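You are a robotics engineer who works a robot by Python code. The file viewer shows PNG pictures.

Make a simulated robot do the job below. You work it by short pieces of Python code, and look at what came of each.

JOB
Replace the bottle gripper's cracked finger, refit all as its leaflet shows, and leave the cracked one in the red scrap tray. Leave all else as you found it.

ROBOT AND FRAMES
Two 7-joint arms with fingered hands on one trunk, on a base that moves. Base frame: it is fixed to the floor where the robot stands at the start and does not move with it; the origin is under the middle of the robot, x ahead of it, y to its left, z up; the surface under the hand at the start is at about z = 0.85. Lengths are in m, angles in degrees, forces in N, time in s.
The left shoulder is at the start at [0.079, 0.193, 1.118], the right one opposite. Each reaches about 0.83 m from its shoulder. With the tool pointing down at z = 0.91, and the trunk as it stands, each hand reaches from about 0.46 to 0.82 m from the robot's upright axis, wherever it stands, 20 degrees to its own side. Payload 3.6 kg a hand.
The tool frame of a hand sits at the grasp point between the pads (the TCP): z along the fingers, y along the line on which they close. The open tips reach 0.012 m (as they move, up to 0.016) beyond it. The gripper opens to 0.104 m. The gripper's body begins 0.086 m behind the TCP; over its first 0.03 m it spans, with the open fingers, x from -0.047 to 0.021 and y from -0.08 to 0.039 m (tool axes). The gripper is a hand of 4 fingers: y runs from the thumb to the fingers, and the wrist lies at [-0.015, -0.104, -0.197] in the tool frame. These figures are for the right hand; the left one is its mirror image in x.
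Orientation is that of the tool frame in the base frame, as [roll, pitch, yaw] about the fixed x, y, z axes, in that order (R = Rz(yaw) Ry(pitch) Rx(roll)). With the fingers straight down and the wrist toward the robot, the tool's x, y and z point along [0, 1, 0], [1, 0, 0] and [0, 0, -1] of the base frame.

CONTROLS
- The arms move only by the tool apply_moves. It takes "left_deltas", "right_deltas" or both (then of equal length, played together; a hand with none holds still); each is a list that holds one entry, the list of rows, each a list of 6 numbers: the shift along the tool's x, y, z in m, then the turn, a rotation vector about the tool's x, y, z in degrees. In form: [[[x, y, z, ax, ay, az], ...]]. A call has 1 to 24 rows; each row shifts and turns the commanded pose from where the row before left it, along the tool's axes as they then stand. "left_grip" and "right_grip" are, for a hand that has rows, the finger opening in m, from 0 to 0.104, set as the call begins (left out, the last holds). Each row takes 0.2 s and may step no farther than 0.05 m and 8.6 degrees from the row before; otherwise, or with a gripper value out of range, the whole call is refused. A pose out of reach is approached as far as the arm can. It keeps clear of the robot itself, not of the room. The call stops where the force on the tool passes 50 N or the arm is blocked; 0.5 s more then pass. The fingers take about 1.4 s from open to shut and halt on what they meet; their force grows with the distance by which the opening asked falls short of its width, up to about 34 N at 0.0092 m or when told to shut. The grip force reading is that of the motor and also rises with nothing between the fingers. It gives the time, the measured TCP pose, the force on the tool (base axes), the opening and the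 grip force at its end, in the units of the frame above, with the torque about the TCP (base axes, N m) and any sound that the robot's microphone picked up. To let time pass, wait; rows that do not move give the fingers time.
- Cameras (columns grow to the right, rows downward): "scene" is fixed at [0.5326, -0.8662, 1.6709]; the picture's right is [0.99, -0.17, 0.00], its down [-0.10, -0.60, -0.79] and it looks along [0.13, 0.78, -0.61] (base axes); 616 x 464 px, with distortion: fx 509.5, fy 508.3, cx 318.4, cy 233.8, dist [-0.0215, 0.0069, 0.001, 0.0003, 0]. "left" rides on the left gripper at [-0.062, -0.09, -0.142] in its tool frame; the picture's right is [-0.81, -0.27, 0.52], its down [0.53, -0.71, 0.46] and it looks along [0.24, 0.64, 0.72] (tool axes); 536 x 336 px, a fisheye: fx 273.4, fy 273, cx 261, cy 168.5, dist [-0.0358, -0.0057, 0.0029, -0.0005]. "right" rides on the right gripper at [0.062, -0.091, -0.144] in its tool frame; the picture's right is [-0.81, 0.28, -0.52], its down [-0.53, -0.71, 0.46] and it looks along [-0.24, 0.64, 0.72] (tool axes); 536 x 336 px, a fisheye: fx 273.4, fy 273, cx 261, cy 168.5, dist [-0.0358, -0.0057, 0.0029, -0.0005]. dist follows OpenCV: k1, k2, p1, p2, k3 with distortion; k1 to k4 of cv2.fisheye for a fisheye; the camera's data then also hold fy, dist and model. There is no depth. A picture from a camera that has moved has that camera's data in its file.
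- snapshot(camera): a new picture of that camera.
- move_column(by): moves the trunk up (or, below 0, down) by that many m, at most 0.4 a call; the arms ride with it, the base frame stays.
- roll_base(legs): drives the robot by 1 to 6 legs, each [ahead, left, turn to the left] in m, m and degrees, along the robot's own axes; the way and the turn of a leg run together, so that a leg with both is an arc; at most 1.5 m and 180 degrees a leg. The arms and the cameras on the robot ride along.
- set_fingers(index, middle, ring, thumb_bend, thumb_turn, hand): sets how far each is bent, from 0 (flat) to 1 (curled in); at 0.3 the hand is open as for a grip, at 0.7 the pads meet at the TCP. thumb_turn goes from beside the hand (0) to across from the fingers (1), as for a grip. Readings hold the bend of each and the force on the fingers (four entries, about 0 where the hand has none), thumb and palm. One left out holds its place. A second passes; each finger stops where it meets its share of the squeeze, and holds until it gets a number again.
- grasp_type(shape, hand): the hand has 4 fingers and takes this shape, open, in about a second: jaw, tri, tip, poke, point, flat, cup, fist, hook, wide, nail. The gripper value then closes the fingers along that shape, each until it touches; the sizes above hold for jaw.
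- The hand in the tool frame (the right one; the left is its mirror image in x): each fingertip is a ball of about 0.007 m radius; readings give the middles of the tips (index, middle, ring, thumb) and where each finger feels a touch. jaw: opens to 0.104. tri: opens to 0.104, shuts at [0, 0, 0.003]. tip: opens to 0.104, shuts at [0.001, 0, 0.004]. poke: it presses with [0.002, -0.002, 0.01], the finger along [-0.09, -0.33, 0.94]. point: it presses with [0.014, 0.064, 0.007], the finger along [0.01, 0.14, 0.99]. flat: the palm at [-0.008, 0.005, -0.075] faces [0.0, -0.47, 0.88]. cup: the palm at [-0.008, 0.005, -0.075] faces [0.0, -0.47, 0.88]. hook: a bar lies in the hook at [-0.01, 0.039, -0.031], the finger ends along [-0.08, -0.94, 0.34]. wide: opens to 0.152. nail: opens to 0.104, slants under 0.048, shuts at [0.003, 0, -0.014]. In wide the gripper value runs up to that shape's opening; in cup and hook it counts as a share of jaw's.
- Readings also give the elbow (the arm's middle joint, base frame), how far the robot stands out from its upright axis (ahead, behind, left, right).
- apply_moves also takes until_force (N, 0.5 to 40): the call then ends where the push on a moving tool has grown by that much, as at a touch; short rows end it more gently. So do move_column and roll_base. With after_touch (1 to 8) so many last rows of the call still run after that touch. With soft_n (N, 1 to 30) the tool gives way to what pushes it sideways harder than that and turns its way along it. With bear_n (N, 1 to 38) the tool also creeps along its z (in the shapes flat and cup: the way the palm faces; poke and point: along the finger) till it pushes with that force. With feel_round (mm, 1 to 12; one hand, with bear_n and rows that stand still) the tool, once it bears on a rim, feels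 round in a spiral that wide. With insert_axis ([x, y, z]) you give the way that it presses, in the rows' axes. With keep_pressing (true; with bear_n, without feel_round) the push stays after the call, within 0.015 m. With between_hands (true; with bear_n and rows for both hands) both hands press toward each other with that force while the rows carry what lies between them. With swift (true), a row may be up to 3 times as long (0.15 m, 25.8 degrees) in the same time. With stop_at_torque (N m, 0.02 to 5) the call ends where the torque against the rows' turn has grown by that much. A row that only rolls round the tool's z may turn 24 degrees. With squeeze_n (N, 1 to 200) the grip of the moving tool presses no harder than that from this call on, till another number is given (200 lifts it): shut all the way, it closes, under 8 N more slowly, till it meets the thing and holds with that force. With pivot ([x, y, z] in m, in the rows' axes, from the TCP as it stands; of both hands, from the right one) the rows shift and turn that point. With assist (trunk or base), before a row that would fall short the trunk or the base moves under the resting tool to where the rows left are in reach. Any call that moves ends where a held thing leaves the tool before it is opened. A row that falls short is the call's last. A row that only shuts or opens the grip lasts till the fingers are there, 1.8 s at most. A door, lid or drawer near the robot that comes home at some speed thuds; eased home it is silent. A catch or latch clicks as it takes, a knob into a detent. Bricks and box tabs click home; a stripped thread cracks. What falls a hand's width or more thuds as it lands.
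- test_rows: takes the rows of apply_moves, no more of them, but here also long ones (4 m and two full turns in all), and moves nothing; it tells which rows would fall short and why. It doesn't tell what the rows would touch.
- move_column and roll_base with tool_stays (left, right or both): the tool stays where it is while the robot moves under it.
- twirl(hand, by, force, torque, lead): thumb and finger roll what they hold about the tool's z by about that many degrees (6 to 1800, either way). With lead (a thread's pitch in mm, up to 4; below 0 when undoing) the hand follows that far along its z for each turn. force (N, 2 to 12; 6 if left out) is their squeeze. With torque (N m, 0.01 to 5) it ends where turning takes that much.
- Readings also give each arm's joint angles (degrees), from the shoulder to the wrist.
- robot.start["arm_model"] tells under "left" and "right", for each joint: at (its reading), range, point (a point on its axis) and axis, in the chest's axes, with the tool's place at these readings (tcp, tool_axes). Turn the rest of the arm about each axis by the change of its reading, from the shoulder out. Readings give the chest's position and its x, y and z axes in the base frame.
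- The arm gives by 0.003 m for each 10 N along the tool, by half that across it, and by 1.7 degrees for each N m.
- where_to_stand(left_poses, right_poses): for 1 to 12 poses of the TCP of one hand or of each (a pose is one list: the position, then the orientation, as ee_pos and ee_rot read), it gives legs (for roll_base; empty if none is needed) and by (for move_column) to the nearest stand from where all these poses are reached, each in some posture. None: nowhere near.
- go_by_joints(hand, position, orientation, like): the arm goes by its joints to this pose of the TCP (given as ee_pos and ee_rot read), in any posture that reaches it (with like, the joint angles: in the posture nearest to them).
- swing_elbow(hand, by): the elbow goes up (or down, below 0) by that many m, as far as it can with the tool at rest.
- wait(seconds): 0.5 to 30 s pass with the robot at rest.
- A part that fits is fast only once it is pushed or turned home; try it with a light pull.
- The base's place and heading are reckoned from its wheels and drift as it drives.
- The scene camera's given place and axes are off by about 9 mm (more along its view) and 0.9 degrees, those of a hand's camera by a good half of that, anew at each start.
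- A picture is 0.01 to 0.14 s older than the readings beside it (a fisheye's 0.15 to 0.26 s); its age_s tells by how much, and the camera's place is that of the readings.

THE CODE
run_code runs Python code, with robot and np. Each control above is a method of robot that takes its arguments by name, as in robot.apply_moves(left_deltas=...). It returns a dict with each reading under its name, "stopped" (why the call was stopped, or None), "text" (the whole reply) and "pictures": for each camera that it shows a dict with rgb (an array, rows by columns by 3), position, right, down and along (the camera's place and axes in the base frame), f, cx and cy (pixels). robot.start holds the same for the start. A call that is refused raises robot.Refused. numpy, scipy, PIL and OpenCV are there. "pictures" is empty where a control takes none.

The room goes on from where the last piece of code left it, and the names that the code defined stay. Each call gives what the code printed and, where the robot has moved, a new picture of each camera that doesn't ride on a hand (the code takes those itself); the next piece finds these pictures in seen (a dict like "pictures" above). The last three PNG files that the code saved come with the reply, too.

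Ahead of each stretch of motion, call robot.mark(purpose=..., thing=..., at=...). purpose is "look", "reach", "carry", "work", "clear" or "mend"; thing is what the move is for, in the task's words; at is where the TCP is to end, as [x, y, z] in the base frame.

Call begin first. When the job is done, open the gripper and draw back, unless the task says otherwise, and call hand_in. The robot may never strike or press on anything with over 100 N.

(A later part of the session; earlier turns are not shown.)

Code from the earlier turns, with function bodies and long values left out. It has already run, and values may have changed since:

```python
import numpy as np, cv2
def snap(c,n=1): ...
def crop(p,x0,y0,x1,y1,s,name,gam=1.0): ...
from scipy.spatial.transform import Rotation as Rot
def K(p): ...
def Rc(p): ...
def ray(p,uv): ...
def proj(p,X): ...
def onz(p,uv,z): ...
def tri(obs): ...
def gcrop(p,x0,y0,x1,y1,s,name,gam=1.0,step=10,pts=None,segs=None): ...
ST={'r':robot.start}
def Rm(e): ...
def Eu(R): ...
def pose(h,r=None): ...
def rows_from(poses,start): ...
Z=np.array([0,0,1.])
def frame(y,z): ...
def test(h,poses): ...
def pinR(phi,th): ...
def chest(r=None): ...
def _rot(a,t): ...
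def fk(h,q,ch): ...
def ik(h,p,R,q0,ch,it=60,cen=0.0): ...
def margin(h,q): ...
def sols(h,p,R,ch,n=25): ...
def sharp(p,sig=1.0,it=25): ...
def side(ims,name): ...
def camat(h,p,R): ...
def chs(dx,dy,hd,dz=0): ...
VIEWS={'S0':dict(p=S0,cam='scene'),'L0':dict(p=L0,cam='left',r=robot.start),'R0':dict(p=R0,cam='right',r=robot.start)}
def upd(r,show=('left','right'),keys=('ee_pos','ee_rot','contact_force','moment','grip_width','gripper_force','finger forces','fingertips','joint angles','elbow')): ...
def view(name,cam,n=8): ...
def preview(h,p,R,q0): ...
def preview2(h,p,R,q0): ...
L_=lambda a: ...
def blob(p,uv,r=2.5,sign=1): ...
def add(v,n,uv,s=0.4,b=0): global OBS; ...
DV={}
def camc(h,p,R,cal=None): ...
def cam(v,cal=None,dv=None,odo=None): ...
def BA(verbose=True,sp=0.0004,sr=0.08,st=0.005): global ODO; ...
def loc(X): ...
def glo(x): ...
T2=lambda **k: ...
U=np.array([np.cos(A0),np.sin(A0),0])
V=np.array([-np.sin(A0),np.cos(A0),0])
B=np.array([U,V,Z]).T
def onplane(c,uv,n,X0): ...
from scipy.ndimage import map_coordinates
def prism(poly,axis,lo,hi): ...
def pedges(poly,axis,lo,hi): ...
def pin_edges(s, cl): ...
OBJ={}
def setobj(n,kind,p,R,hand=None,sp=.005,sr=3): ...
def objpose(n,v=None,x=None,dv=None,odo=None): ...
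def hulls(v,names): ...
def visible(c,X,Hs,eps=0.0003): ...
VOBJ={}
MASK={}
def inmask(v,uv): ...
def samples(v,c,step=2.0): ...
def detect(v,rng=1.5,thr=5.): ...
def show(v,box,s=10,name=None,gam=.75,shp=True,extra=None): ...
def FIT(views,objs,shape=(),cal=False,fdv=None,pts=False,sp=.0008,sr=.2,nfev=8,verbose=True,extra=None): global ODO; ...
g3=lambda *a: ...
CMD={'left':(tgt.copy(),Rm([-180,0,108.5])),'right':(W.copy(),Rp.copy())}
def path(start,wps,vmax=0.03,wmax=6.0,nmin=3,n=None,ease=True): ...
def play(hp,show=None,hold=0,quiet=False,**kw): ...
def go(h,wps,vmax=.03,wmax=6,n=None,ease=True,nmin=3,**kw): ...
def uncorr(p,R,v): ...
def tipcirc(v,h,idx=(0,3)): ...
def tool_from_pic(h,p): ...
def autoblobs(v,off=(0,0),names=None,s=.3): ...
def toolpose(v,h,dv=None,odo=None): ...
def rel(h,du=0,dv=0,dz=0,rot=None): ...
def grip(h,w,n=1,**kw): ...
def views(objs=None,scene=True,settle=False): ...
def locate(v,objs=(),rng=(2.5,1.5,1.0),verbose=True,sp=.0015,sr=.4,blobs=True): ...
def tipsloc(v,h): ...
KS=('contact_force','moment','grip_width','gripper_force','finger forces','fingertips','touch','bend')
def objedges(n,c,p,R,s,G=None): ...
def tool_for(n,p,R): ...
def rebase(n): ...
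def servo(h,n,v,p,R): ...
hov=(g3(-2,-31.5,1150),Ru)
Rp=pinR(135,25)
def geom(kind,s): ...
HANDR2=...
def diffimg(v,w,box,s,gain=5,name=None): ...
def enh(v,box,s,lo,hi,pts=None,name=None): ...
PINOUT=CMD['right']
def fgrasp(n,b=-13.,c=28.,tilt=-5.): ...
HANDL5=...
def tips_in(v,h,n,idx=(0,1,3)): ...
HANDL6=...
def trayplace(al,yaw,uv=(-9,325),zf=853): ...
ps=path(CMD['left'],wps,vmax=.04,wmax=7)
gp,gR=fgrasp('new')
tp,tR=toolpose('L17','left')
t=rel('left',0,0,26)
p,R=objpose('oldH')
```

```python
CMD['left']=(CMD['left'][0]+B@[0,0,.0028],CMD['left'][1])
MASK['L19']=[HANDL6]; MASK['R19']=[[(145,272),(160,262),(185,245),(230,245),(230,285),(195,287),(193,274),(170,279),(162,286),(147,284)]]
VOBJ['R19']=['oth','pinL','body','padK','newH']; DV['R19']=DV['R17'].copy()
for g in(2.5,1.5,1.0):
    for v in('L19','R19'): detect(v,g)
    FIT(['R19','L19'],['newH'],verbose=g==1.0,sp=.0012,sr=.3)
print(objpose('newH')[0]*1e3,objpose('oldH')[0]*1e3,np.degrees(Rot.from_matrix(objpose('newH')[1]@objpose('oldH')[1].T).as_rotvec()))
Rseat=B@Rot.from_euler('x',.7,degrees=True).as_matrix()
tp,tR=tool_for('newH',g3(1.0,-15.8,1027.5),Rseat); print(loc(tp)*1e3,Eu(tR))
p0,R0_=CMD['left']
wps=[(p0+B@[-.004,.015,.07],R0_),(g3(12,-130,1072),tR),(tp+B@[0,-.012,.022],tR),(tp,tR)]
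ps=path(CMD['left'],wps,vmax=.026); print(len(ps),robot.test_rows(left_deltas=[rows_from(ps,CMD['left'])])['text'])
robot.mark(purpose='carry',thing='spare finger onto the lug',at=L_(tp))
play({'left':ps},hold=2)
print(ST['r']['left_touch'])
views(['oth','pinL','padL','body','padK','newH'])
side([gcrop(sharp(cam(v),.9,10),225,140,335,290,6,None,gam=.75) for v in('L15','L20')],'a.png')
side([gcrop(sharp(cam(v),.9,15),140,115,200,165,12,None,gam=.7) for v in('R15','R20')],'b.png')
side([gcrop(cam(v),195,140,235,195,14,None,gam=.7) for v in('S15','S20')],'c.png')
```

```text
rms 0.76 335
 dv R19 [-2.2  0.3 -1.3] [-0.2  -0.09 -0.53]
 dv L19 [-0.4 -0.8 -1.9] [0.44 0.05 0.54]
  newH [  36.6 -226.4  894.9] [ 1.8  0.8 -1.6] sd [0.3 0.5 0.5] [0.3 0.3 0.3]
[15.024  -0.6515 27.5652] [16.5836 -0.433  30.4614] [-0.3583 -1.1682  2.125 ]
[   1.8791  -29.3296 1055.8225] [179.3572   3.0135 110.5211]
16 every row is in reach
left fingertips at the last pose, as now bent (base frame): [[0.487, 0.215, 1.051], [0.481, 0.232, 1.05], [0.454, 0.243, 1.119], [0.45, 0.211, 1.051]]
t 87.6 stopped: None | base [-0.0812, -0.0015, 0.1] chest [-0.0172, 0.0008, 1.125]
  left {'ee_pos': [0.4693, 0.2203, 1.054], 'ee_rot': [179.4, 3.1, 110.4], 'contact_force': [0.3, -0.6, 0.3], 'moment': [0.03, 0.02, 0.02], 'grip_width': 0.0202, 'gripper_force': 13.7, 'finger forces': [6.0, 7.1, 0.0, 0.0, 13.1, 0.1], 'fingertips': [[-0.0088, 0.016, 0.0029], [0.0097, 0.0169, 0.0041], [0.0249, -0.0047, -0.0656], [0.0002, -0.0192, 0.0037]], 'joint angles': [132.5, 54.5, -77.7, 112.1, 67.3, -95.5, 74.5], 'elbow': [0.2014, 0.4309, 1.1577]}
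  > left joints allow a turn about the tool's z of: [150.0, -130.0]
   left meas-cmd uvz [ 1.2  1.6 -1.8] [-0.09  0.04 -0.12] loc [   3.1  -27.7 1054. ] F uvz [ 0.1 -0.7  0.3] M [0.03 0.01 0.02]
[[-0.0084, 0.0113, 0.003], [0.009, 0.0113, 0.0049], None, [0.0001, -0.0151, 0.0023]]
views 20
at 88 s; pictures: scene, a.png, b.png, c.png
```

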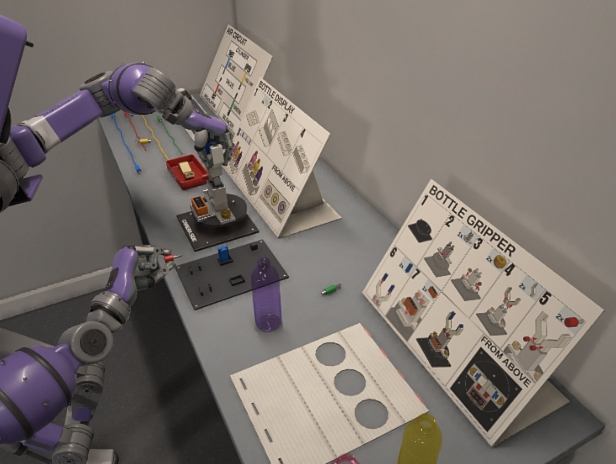

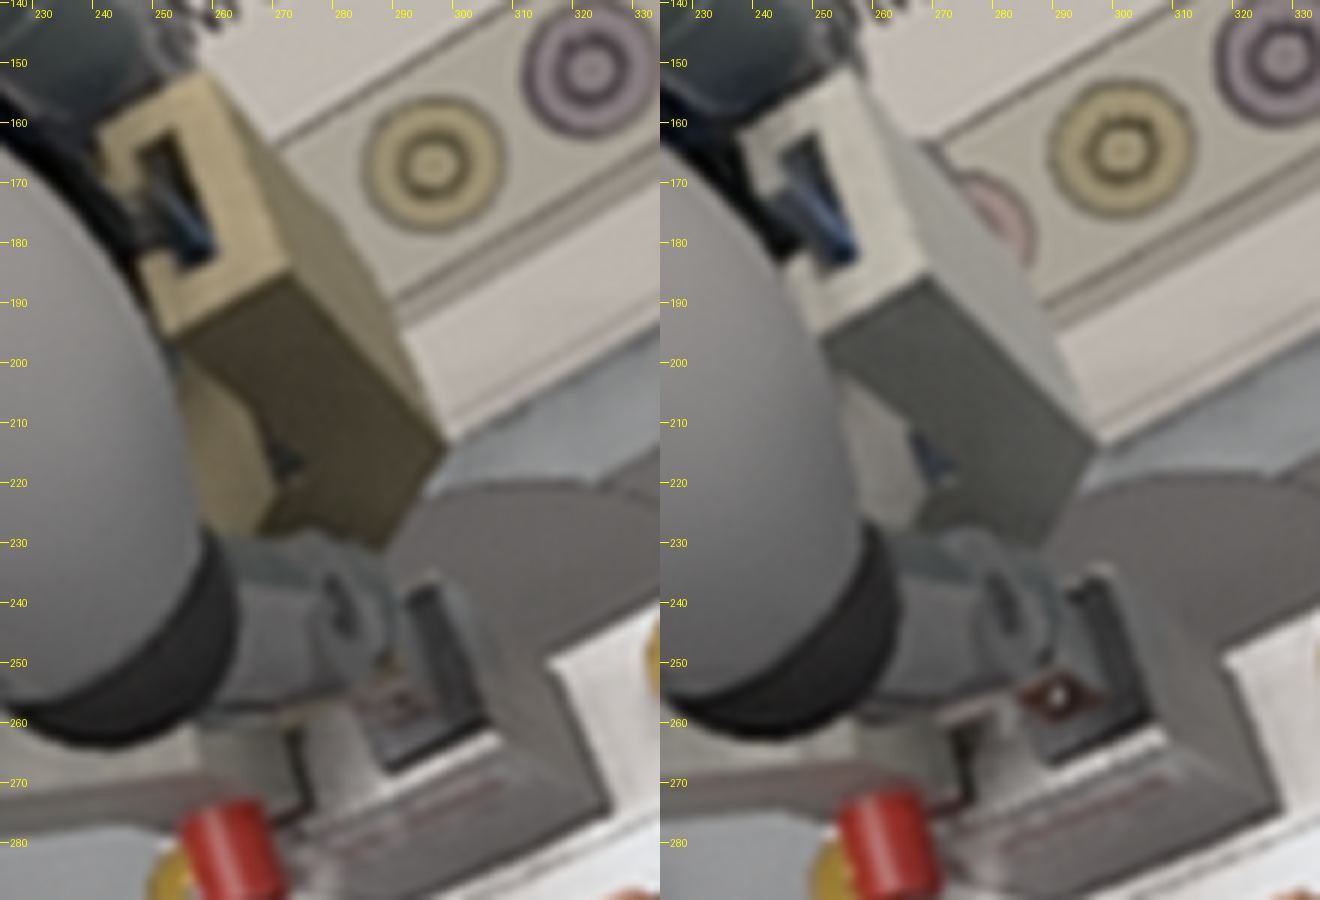

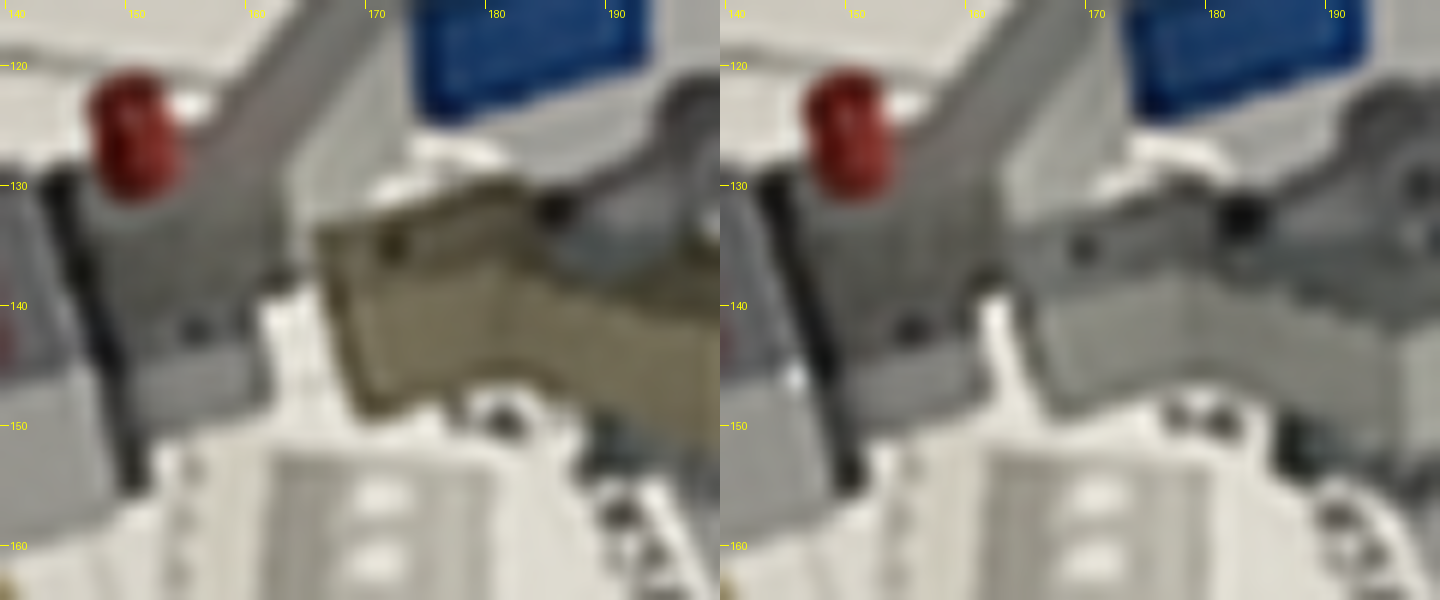

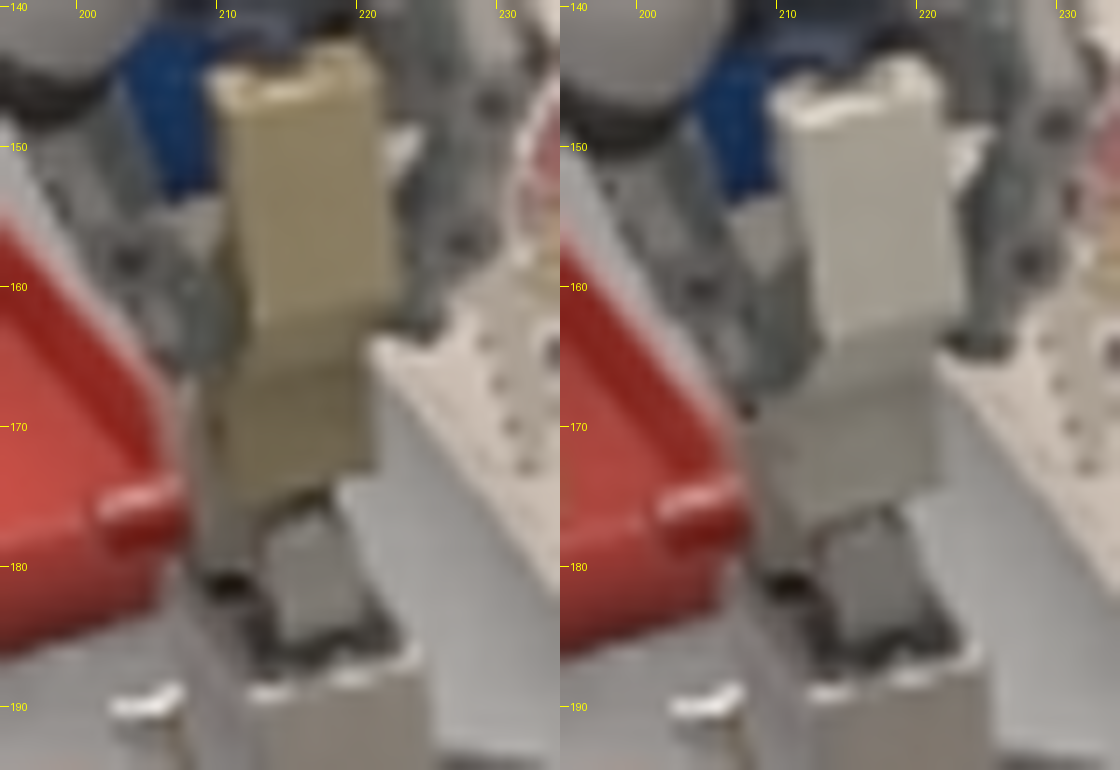

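```python
MASK['L20']=[HANDL6]; MASK['R20']=[[(181,128),(193,118),(245,105),(245,150),(203,161),(185,157),(185,149.5),(197,154.5),(221,146.5),(220,131.5),(198,138.5),(188,140.5),(181,135.5)]]
VOBJ['L20']=['oth','pinL','body','padK','newH']; VOBJ['R20']=['oth','pinL','padL','body','padK','newH']
rebase('newH'); print(autoblobs('L20'),autoblobs('R20'))
for g in(2.5,1.5,1.0):
    for v in('L20','R20'): detect(v,g)
    FIT(['R20','L20'],['newH'],verbose=g==1.0,sp=.0015,sr=.4)
for n,v,w in(('oldH','L15','R15'),('newH','L20','R20')):
    p,R=objpose(n,v); print(n,'bottom centre',(loc(p+R@[0,0,-.012])*1e3).round(1))
    hq=blob(cam(w),(172.3,135) if n=='oldH' else (169.8,135.3),sign=-1); print('  hole via right cam',(loc(onplane(cam(w),[hq],U,g3(-12.2,0,0))[0])*1e3).round(1))
side([show('L20',(225,140,335,290),6),show('R20',(140,115,225,165),9),show('S20',(195,140,235,195),10)],'a.png')
```

```text
[('bRF', [-0.1, -0.0]), ('bRR', [-0.3, -0.1]), ('kLR', [-0.8, 0.1]), ('ring1', [-0.0, 0.2]), ('ring2', [-0.3, -0.2])] [('bRF', [0.4, -1.1]), ('kLF', [0.3, -1.3]), ('kRF', [0.4, -1.5]), ('ring0', [0.5, -1.4]), ('ring1', [0.2, -0.9]), ('ring2', [0.2, -0.9])]
rms 0.73 588
 dv R20 [ 0.2  0.  -0.8] [-0.09  0.03 -0.27]
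 dv L20 [-1.4 -1.5 -0.4] [ 0.6  -0.54 -0.18]
  newH [   0.8  -14.7 1025.1] [ 1.1 -0.8  1.9] sd [0.2 0.3 0.3] [0.2 0.2 0.2]
oldH bottom centre [   1.   -15.4 1015.3]
  hole via right cam [ -12.2  -17.1 1026.9]
newH bottom centre [   0.9  -14.4 1013.1]
  hole via right cam [ -12.2  -15.2 1023.5]
at 88 s; pictures: a.png
```

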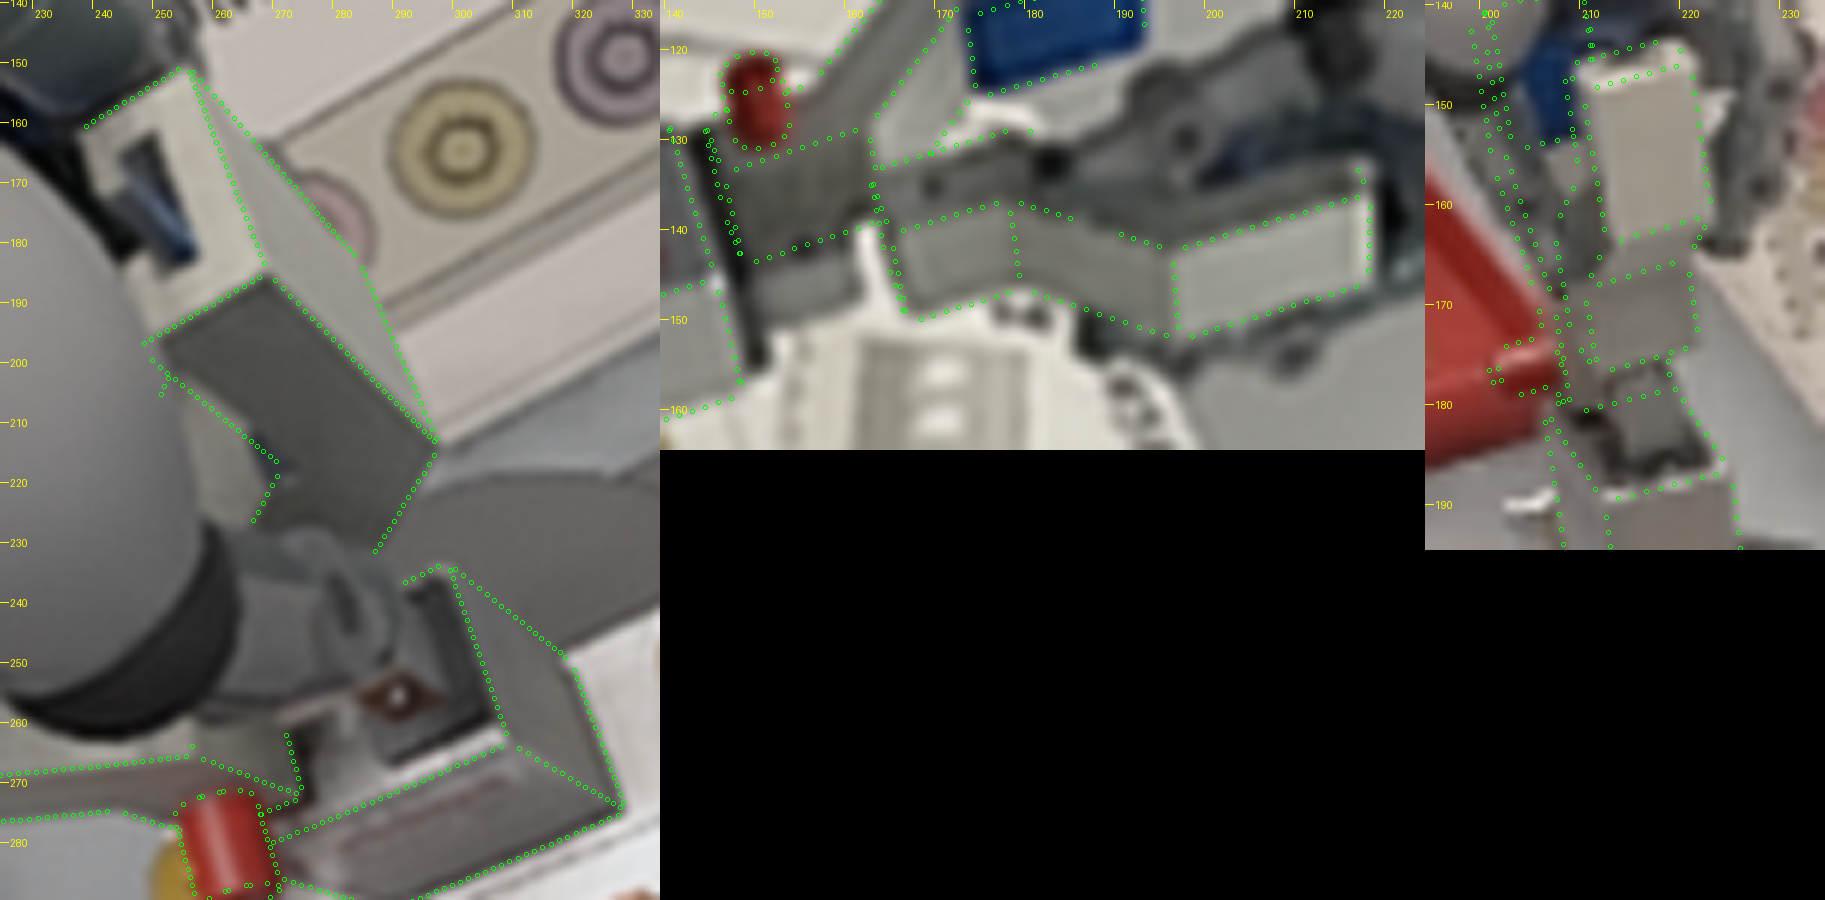

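```python
Rseat=B@Rot.from_euler('x',.6,degrees=True).as_matrix()
a=servo('left','newH','L20',g3(1.0,-15.1,1022),Rseat); b=(a[0]-.030*Z,a[1])
robot.mark(purpose='carry',thing='spare finger onto the lug',at=L_(a[0]-.026*Z))
ps=path(CMD['left'],[a],n=2)+path(a,[b],n=10,ease=False)
play({'left':ps},until_force=3)
upd(robot.wait(seconds=.5),['left'],keys=KS+('ee_pos',))
views()
side([gcrop(sharp(cam(v),.9,10),225,140,335,290,6,None,gam=.75) for v in('L14','L21')],'a.png')
side([gcrop(sharp(cam(v),.9,15),135,115,210,165,10,None,gam=.7) for v in('R14','R21')],'b.png')
```

```text
t 90.7 stopped: stopped in row 12 (left hand): the force on the tool changed by as much as was asked; the commanded pose now lies on the row's line, as far along as the tool got | base [-0.0812, -0.0015, 0.1] chest [-0.0173, 0.0007, 1.1249]
  left {'ee_pos': [0.4693, 0.2184, 1.026], 'ee_rot': [-179.9, 3.7, 108.5], 'contact_force': [0.0, -0.3, -0.4], 'moment': [-0.01, -0.02, 0.0], 'grip_width': 0.0206, 'gripper_force': 14.1, 'finger forces': [5.7, 8.0, 0.0, 0.0, 13.6, 0.0], 'fingertips': [[-0.0094, 0.0152, 0.004], [0.0097, 0.0169, 0.0041], [0.0249, -0.0047, -0.0656], [0.0002, -0.0192, 0.0037]], 'joint angles': [128.6, 56.1, -77.9, 113.6, 65.7, -91.7, 74.0], 'elbow': [0.1967, 0.4372, 1.143]}
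  > left joints allow a turn about the tool's z of: [160.0, -130.0]
  > stopped in row 12 (left hand): the force on the tool changed by as much as was asked; the commanded pose now lies on the row's line, as far along as the tool got
   left meas-cmd uvz [0.5 0.  3.1] [-0.17 -0.13 -0.18] loc [   2.5  -29.5 1026. ] F uvz [-0.1 -0.3 -0.4] M [-0.02 -0.02  0.  ]
t 91.3 stopped: None | base [-0.0812, -0.0015, 0.1] chest [-0.0173, 0.0007, 1.125]
  left {'contact_force': [0.6, 0.9, 0.8], 'moment': [-0.01, 0.01, 0.02], 'grip_width': 0.0206, 'gripper_force': 14.3, 'finger forces': [5.7, 8.1, 0.1, 0.0, 13.6, 0.0], 'fingertips': [[-0.0094, 0.0152, 0.004], [0.0097, 0.0169, 0.0041], [0.0249, -0.0047, -0.0656], [0.0002, -0.0192, 0.0037]], 'touch': [[-0.0091, 0.011, 0.0037], [0.009, 0.0109, 0.0043], None, [0.0, -0.0156, 0.0019]], 'bend': [0.63, 0.64, 1.0, 0.61, 1.0], 'ee_pos': [0.4693, 0.2184, 1.0259]}
views 21
at 92 s; pictures: scene, a.png, b.png
```

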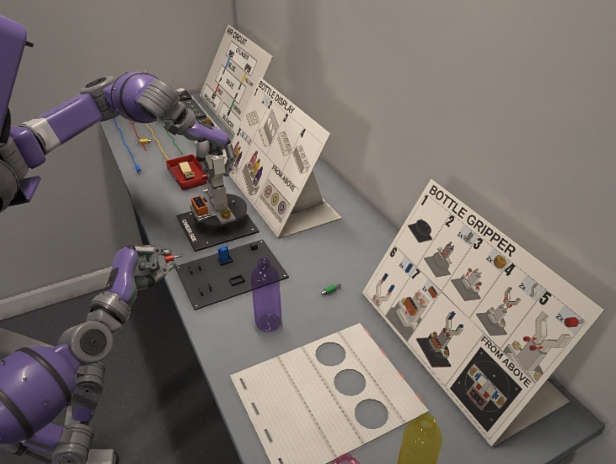

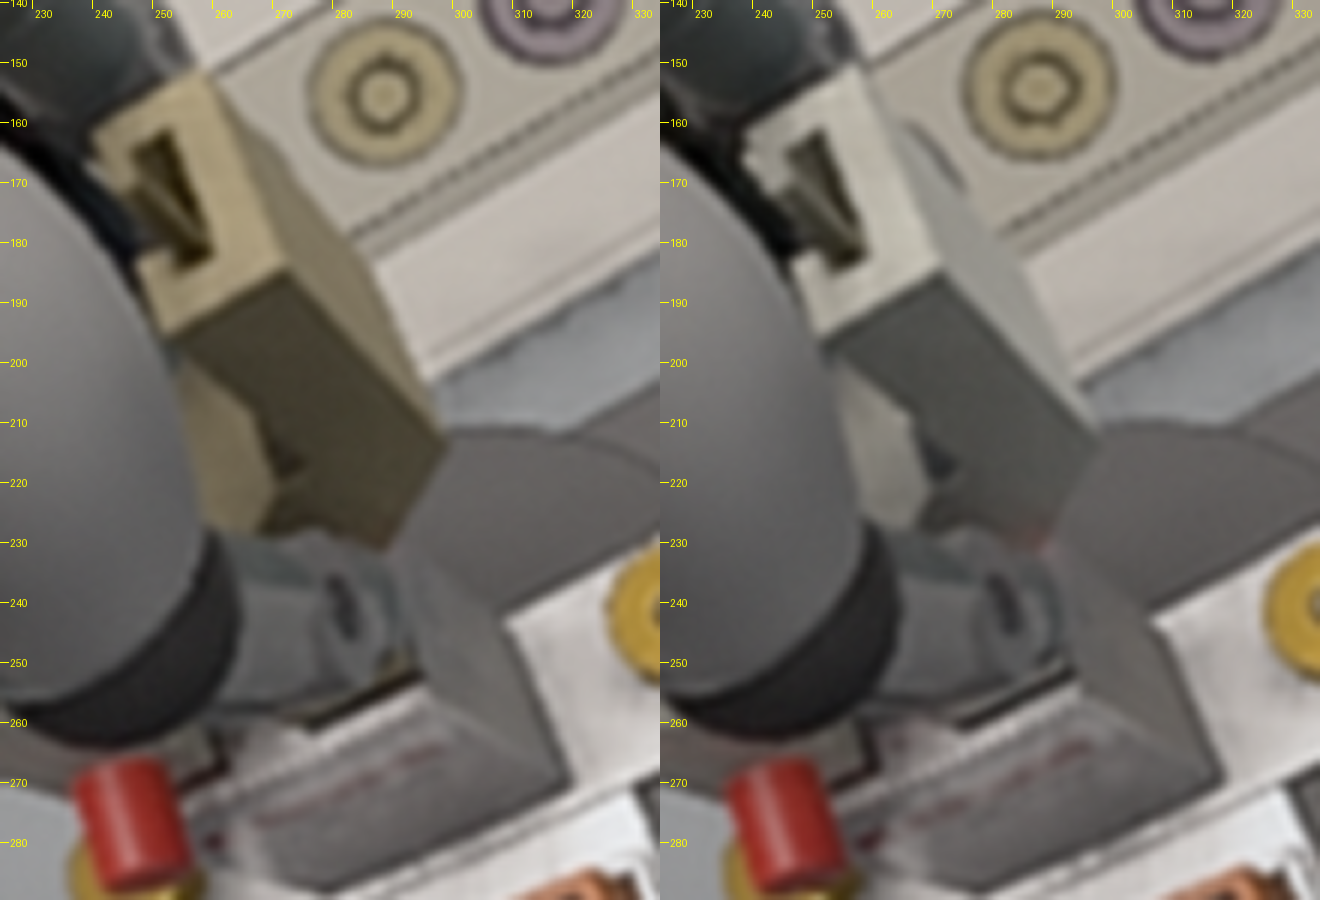

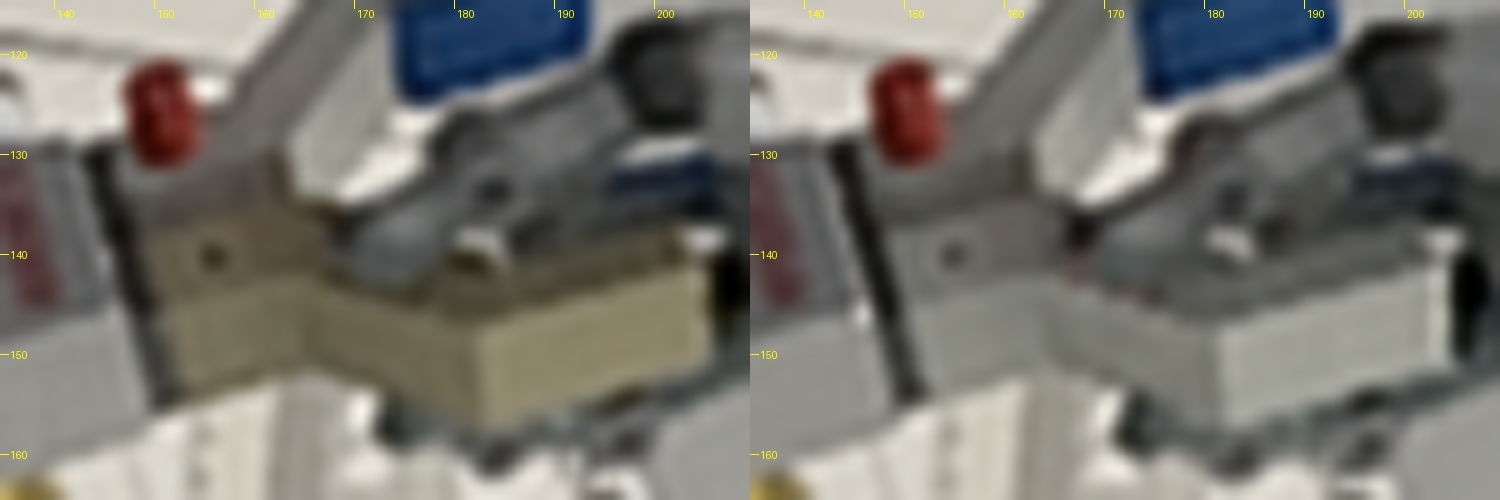

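```python
p,R=objpose('newH','L20')
setobj('fin','finger',g3(1.1,-15.1,996.0),B@Rot.from_euler('x',1.6,degrees=True).as_matrix(),sp=.0015,sr=1.5)
p0,R0_=CMD['left']
robot.mark(purpose='clear',thing='spare finger',at=L_(hov[0]))
grip('left',0.046,quiet=True)
go('left',[(p0+.065*Z,R0_),hov],vmax=.02)
still=['fin','oth','padL','pinL','body']
views(still+['padK'],settle=False)   # background for the pin pictures
t=(PINOUT[0]+.006*U,Rp)
ps=path(CMD['right'],[(PINOUT[0]+B@[-.035,-.04,.004],Rp),(PINOUT[0]-.012*U,Rp),t],vmax=.026)
print(len(ps),robot.test_rows(right_deltas=[rows_from(ps,CMD['right'])])['text'])
robot.mark(purpose='carry',thing='red pin to the new finger',at=L_(t[0]))
play({'right':ps},hold=2); print(ST['r']['right_touch'])
views(still+['pinH'])
side([gcrop(sharp(cam('R23'),.9,10),200,170,310,280,6,None,gam=.6),gcrop(sharp(cam('L23'),.9,10),300,250,370,320,10,None,gam=.8)],'a.png')
side([enh('S23',(184,172,218,193),20,50,190),diffimg('S23','S22',(184,172,218,193),20,3)],'b.png')
side([diffimg('L23','L22',(315,255,355,315),14,3)],'c.png')
```

```text
t 96.0 stopped: None | base [-0.0812, -0.0015, 0.1] chest [-0.0172, 0.0007, 1.1248]
  left {'ee_pos': [0.4636, 0.2157, 1.1492], 'ee_rot': [-179.7, -0.1, 108.7], 'contact_force': [-0.7, 0.2, -0.2], 'moment': [0.0, 0.0, -0.04], 'grip_width': 0.0459, 'gripper_force': 0.0, 'finger forces': [0.0, 0.1, 0.0, 0.0, 0.0, 0.0], 'fingertips': [[-0.009, 0.03, 0.004], [0.0091, 0.0295, 0.0036], [0.0254, -0.0072, -0.0561], [-0.0001, -0.0304, 0.0032]], 'joint angles': [142.4, 46.8, -73.3, 99.9, 74.0, -105.9, 64.7], 'elbow': [0.2161, 0.3999, 1.2037]}
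  > left joints allow a turn about the tool's z of: [120.0, -90.0]
   left meas-cmd uvz [-1.7  1.2 -0.8] [0.1  0.3  0.45] loc [  -3.7  -30.3 1149.2] F uvz [-0.6  0.4 -0.2] M [ 0.    0.   -0.04]
views 22
17 every row is in reach
right fingertips at the last pose, as now bent (base frame): [[0.405, 0.222, 1.001], [0.365, 0.172, 1.017], [0.371, 0.159, 1.029], [0.411, 0.204, 0.987]]
t 99.9 stopped: None | base [-0.0812, -0.0015, 0.1] chest [-0.0172, 0.0007, 1.1248]
  right {'ee_pos': [0.4055, 0.2123, 0.9957], 'ee_rot': [113.2, 39.5, 142.0], 'contact_force': [0.2, 0.2, 0.2], 'moment': [0.04, -0.02, -0.02], 'grip_width': 0.0103, 'gripper_force': 6.2, 'finger forces': [5.7, 0.0, 0.1, 0.1, 5.9, 0.0], 'fingertips': [[0.0012, 0.0121, 0.0045], [-0.008, -0.0032, -0.0591], [-0.0255, -0.0043, -0.0666], [-0.0014, -0.0118, 0.0025]], 'joint angles': [66.3, 9.4, -56.7, 113.4, 8.9, -22.3, -14.1], 'elbow': [0.1878, -0.2191, 0.8641]}
  > right joints allow a turn about the tool's z of: [40.0, -210.0]
   right meas-cmd uvz [ 0.2  0.7 -1.2] [0.17 0.38 0.16] loc [-60.  -15.3 995.7] F uvz [0.3 0.1 0.2] M [ 0.03 -0.03 -0.02]
[[0.0005, 0.0068, 0.0041], None, None, [-0.0006, -0.0057, 0.0029]]
views 23
at 100 s; pictures: scene, a.png, b.png, c.png
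```

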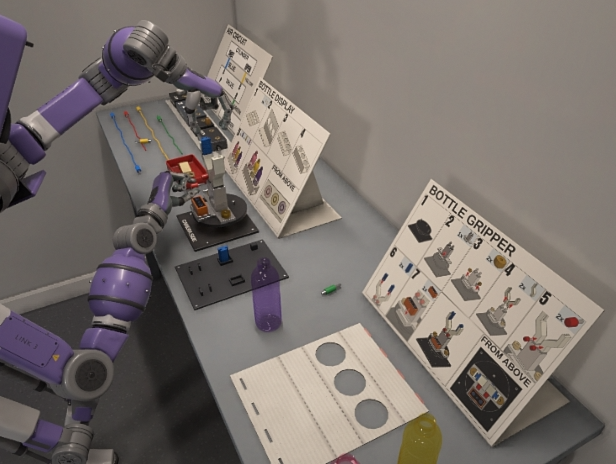

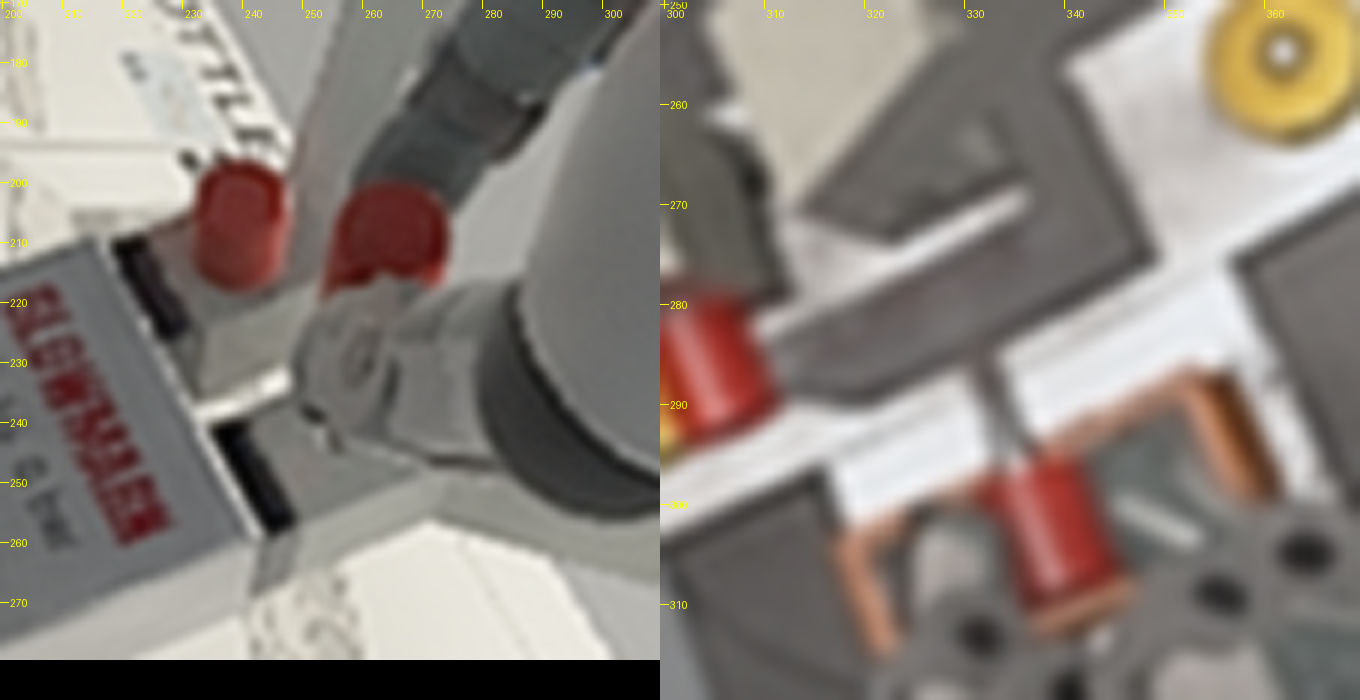

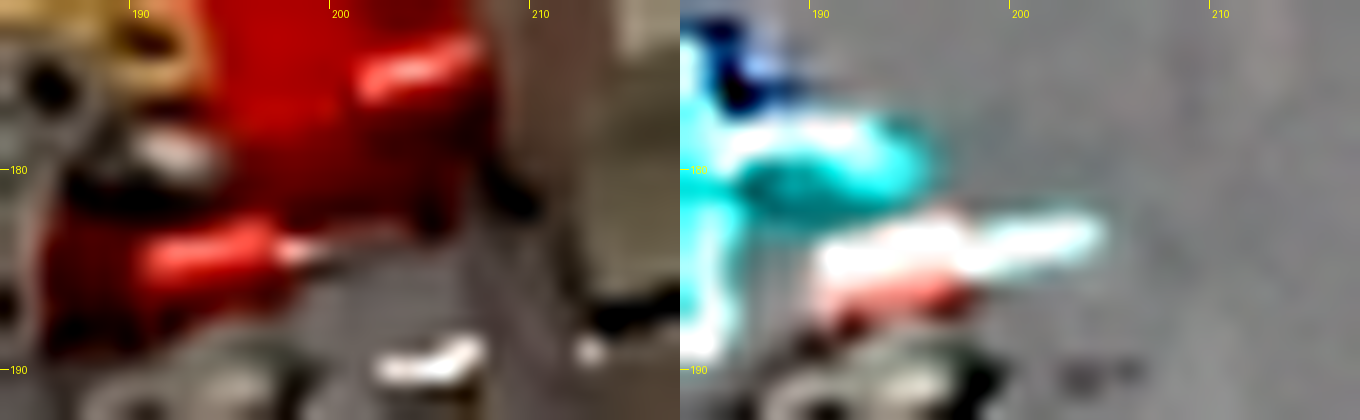

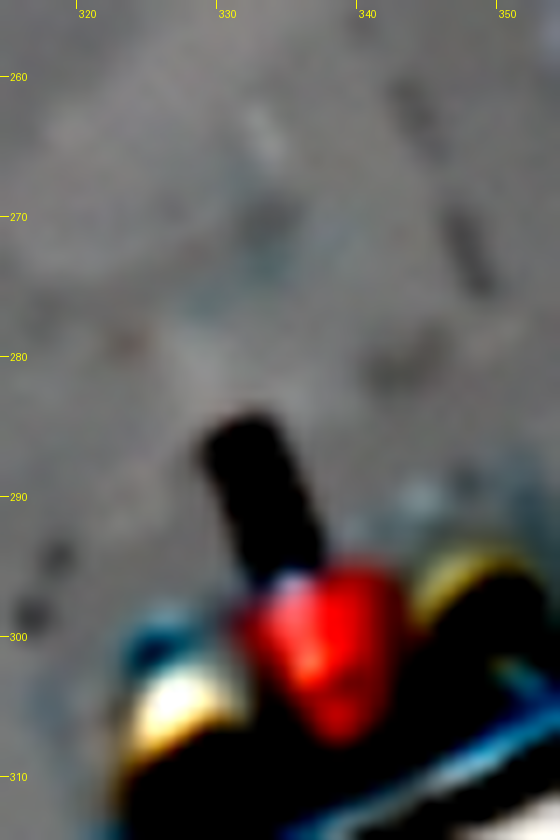

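```python
HANDL7=[(0,120),(90,140),(185,98),(215,105),(262,160),(283,180),(280,197),(262,207),(262,232),(292,240),(297,255),(290,268),(245,275),(200,250),(150,290),(100,336),(0,336)]
MASK['L22']=[HANDL7]; MASK['L23']=[HANDL7,[(320,299),(333,299),(338,314),(348,310),(343,292),(355,292),(400,295),(420,336),(320,336)]]
VOBJ['L22']=still+['padK']; VOBJ['L23']=still+['padK']
locate('L22',['fin']); locate('L23')
AX=lambda u:g3(u,-15.3,994.1)
def profile(v,us,fn,half,ref=None):
    c=cam(v); img=fn(c['f32']) if ref is None else fn(c['f32'])-fn(VIEWS[ref]['p']['f32']); out=[]
    for u in us:
        q=proj(c,[AX(u),AX(u+1),AX(u)+V*.001,AX(u)+Z*.001]); t=q[1]-q[0]; t/=np.linalg.norm(t); n=np.array([t[1],-t[0]])
        ds=np.arange(-half,half+.01,.25); P_=q[0]+ds[:,None]*n
        out.append((u,ds,map_coordinates(img,[P_[:,1],P_[:,0]],order=3),(q[2]-q[0])@n,(q[3]-q[0])@n))
    return out
def cen(o,frac=.5):
    u,ds,y,kv,kz=o; k=np.argmax(y); th=y[k]*frac+(1-frac)*max(y[:k+1].min(),y[k:].min()); i=k
    while i>0 and y[i]>th: i-=1
    j=k
    while j<len(y)-1 and y[j]>th: j+=1
    a=np.interp(th,y[i:i+2],ds[i:i+2]); b=np.interp(th,y[j-1:j+1][::-1],ds[j-1:j+1][::-1]); return (a+b)/2,b-a
red=lambda a:a[...,0]-a[...,1]; grn=lambda a:a[...,1]; dark=lambda a:-a[...,1]
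def rep(tag,os_):
    print(tag,'px/mm v,z',round(os_[0][3],3),round(os_[0][4],3),[(o[0],round(cen(o)[0],2),round(cen(o)[1],1)) for o in os_])
rep('L10 head',profile('L10',[-16,-19,-22,-25],red,9)); rep('L3 head',profile('L3',[-16,-19,-22,-25],red,11))
rep('L23 head',profile('L23',[-52,-55,-58,-61],red,9))
rep('L23 shaft',profile('L23',[-34,-36,-38,-40,-42,-44],dark,5,'L22'))
rep('L12 head',profile('L12',[-57,-60,-63,-66],red,9)); rep('L12 shaft',profile('L12',[-38,-40,-42,-44,-46],dark,5,'L9'))
rep('S9 hilite',profile('S9',[-16,-19,-22,-25],grn,3)); 
rep('S23 hilite',profile('S23',[-52,-55,-58,-61,-64],grn,3))
rep('S23 shaft',profile('S23',[-32,-35,-38,-41,-44],grn,3,'S22')); rep('S23 shaft red',profile('S23',[-32,-35,-38,-41,-44],lambda a:-red(a),3,'S22'))
rep('S12 hilite',profile('S12',[-57,-60,-63,-66],grn,3))
```

```text
rms 0.77 306
 dv L22 [ 2.5 -1.6 -1. ] [ 0.27  0.1  -0.22]
  fin [  0.9 -14.8 996.5] [1.9 0.5 0.6] sd [0.3 0.4 1. ] [0.2 0.2 0.4]
rms 0.76 293
 dv L23 [ 2.5 -1.5 -1.1] [0.42 0.21 0.06]
L10 head px/mm v,z 0.829 0.187 [(-16, np.float64(0.15), np.float64(10.7)), (-19, np.float64(0.23), np.float64(10.7)), (-22, np.float64(0.33), np.float64(11.2)), (-25, np.float64(0.41), np.float64(11.4))]
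L3 head px/mm v,z 0.906 0.282 [(-16, np.float64(-0.06), np.float64(12.2)), (-19, np.float64(-0.1), np.float64(12.1)), (-22, np.float64(0.1), np.float64(12.2)), (-25, np.float64(0.17), np.float64(12.3))]
L23 head px/mm v,z 0.858 0.212 [(-52, np.float64(-0.05), np.float64(9.1)), (-55, np.float64(-0.34), np.float64(8.3)), (-58, np.float64(-0.17), np.float64(8.3)), (-61, np.float64(0.05), np.float64(8.7))]
L23 shaft px/mm v,z 0.844 0.209 [(-34, np.float64(0.38), np.float64(4.1)), (-36, np.float64(0.42), np.float64(3.9)), (-38, np.float64(0.36), np.float64(3.8)), (-40, np.float64(0.42), np.float64(3.8)), (-42, np.float64(0.54), np.float64(4.1)), (-44, np.float64(0.59), np.float64(4.4))]
L12 head px/mm v,z 0.861 0.196 [(-57, np.float64(-0.63), np.float64(9.3)), (-60, np.float64(-1.09), np.float64(8.3)), (-63, np.float64(-1.09), np.float64(8.2)), (-66, np.float64(-0.94), np.float64(8.7))]
L12 shaft px/mm v,z 0.846 0.193 [(-38, np.float64(0.04), np.float64(3.4)), (-40, np.float64(0.15), np.float64(3.7)), (-42, np.float64(0.17), np.float64(3.7)), (-44, np.float64(0.19), np.float64(3.9)), (-46, np.float64(0.26), np.float64(4.7))]
S9 hilite px/mm v,z 0.214 0.344 [(-16, np.float64(1.04), np.float64(1.4)), (-19, np.float64(1.05), np.float64(1.6)), (-22, np.float64(1.18), np.float64(1.9)), (-25, np.float64(1.04), np.float64(2.2))]
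Traceback (most recent call last):
  File "code56", line 28, in <module>
    rep('S23 hilite',profile('S23',[-52,-55,-58,-61,-64],grn,3))
    ~~~^^^^^^^^^^^^^^^^^^^^^^^^^^^^^^^^^^^^^^^^^^^^^^^^^^^^^^^^^
  File "code56", line 22, in rep
    print(tag,'px/mm v,z',round(os_[0][3],3),round(os_[0][4],3),[(o[0],round(cen(o)[0],2),round(cen(o)[1],1)) for o in os_])
                                                                             ~~~^^^
  File "code56", line 19, in cen
    a=np.interp(th,y[i:i+2],ds[i:i+2]); b=np.interp(th,y[j-1:j+1][::-1],ds[j-1:j+1][::-1]); return (a+b)/2,b-a
                                          ~~~~~~~~~^^^^^^^^^^^^^^^^^^^^^^^^^^^^^^^^^^^^^^^
ValueError: array of sample points is empty
at 100 s; pictures: none, as the robot has not moved
```

```python
def rep(tag,os_):
    out=[]
    for o in os_:
        try: a,b=cen(o); out.append((o[0],float(round(a,2)),float(round(b,1))))
        except Exception: out.append((o[0],None))
    print(tag,out)
rep('S9 hilite',profile('S9',[-16,-19,-22,-25],grn,2.5)); rep('S9 pin',profile('S9',[-16,-19,-22,-25],red,4.5,'S22'))
rep('S23 hilite',profile('S23',[-52,-55,-58,-61,-64],grn,2.5)); 
rep('S23 shaft',profile('S23',[-32,-35,-38,-41,-44],grn,3,'S22')); rep('S23 shaft red',profile('S23',[-32,-35,-38,-41,-44],lambda a:-red(a),3,'S22'))
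rep('S12 hilite',profile('S12',[-57,-60,-63,-66],grn,2.5)); rep('S12 shaft',profile('S12',[-37,-40,-43,-46,-49],grn,3,'S9'))
for tag,v,us in(('orig','S9',[-18,-22]),('now','S23',[-54,-58])):
    for o in profile(v,us,red,5): print(tag,o[0],o[2][::2].round(0))
for o in profile('S23',[-34,-38,-42],grn,3): print(o[0],o[2][::2].round(0))
for o in profile('S22',[-34,-38,-42],grn,3): print(o[0],o[2][::2].round(0))
VOBJ['R23']=list(still); MASK['R23']=[HANDR2,[(215,207),(223,207),(234,227),(228,230)],[(230,235),(238,235),(250,259),(243,261)]]
locate('R23',blobs=False); print(tipsloc('R23','right')[[0,3]], tipsloc('R12','right')[[0,3]],tipsloc('R11','right')[[0,3]])
```

```text
S9 hilite [(-16, 1.04, 1.4), (-19, 1.04, 1.4), (-22, 1.18, 1.6), (-25, 1.06, 1.9)]
S9 pin [(-16, 0.31, 4.9), (-19, 0.42, 4.9), (-22, 0.44, 4.9), (-25, 0.34, 4.9)]
S23 hilite [(-52, 1.71, 1.1), (-55, 1.72, 1.0), (-58, 1.89, 0.8), (-61, 2.04, 0.6), (-64, None)]
S23 shaft [(-32, 0.1, 1.7), (-35, 0.21, 2.0), (-38, 0.29, 2.0), (-41, 0.39, 2.0), (-44, 0.46, 1.7)]
S23 shaft red [(-32, 0.28, 2.7), (-35, 0.38, 2.7), (-38, 0.42, 2.6), (-41, 0.43, 2.7), (-44, 0.44, 2.7)]
S12 hilite [(-57, 1.34, 1.5), (-60, 1.29, 1.4), (-63, 1.46, 1.3), (-66, 1.64, 1.1)]
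S12 shaft [(-37, -0.05, 1.4), (-40, 0.14, 1.4), (-43, 0.16, 1.6), (-46, 0.2, 1.8), (-49, 0.1, 1.4)]
orig -18 [ 9. 11. 16. 23. 34. 47. 62. 74. 85. 91. 94. 95. 93. 90. 83. 74. 63. 53. 47. 45. 47.]
orig -22 [ 9. 11. 15. 23. 34. 47. 62. 75. 85. 92. 97. 99. 99. 98. 93. 86. 78. 72. 69. 69. 71.]
now -54 [ 4.  3.  2.  3.  6. 13. 24. 39. 56. 72. 86. 96. 99. 97. 91. 80. 66. 50. 35. 24. 17.]
now -58 [ 6.  5.  4.  4.  6. 11. 21. 35. 52. 69. 83. 92. 96. 95. 88. 77. 63. 46. 31. 19. 12.]
-34 [102. 101. 100.  97.  87.  81.  82.  78.  60.  38.  27.  25.  27.]
-38 [103. 100.  97.  92.  86.  82.  82.  81.  68.  44.  24.  20.  24.]
-42 [102. 104. 103.  92.  75.  73.  89.  97.  79.  50.  29.  22.  22.]
-34 [99. 96. 94. 85. 65. 42. 28. 23. 23. 23. 24. 25. 28.]
-38 [102.  99.  96.  88.  68.  37.  18.  16.  20.  22.  22.  23.  25.]
-42 [104. 105. 104.  88.  58.  31.  18.  16.  18.  20.  21.  23.  25.]
rms 0.93 237
 dv R23 [ 1.9 -0.3  1.1] [-0.65  0.59  0.07]
[[ -54.5   -4.9 1003.1]
 [ -55.3  -24.2  988.6]] [[ -58.6   -6.4 1003.8]
 [ -58.8  -25.1  987.9]] [[ -20.6   -6.1 1002.2]
 [ -21.   -25.6  986.7]]
at 100 s; pictures: none, as the robot has not moved
```

```python
ims=[]
for v in('S13','S21'):
    tp,tR=toolpose(v,'right'); c=cam(v); X0=tp+tR@np.array([0,0,.0032])
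    ims.append(gcrop(c,158,247,188,266,24,None,gam=.8,pts=proj(c,[X0+U*s*1e-3 for s in range(-10,34,4)])))
    AXo=AX; AX=lambda u:X0+U*u*1e-3
    o=profile(v,[-4,0,4],red,5); print('px/mm',o[0][3],o[0][4]); rep(v+' head',o); rep(v+' shaft',profile(v,[12,15,18,21,24],grn,3)); rep(v+' hil',profile(v,[-5,-2,1,4],grn,2.5)); AX=AXo
side(ims,'a.png')
```

```text
px/mm 0.32329047603288236 0.40462192958275184
S13 head [(-4, 0.03, 5.6), (0, -0.01, 5.5), (4, -0.04, 5.5)]
S13 shaft [(12, -0.27, 1.4), (15, -0.19, 1.3), (18, -0.57, 1.2), (21, -0.15, 1.1), (24, -0.62, 1.1)]
S13 hil [(-5, 0.76, 1.5), (-2, 0.75, 2.0), (1, 0.72, 2.0), (4, 0.67, 2.0)]
px/mm 0.3232601382750444 0.4051636210859102
S21 head [(-4, 0.04, 5.6), (0, -0.05, 5.4), (4, -0.2, 5.6)]
S21 shaft [(12, -0.71, 1.5), (15, -0.59, 1.3), (18, -1.03, 1.2), (21, -0.63, 1.0), (24, -1.08, 1.0)]
S21 hil [(-5, 0.71, 1.4), (-2, 0.75, 2.0), (1, 0.62, 2.2), (4, 0.5, 2.2)]
at 100 s; pictures: a.png
```

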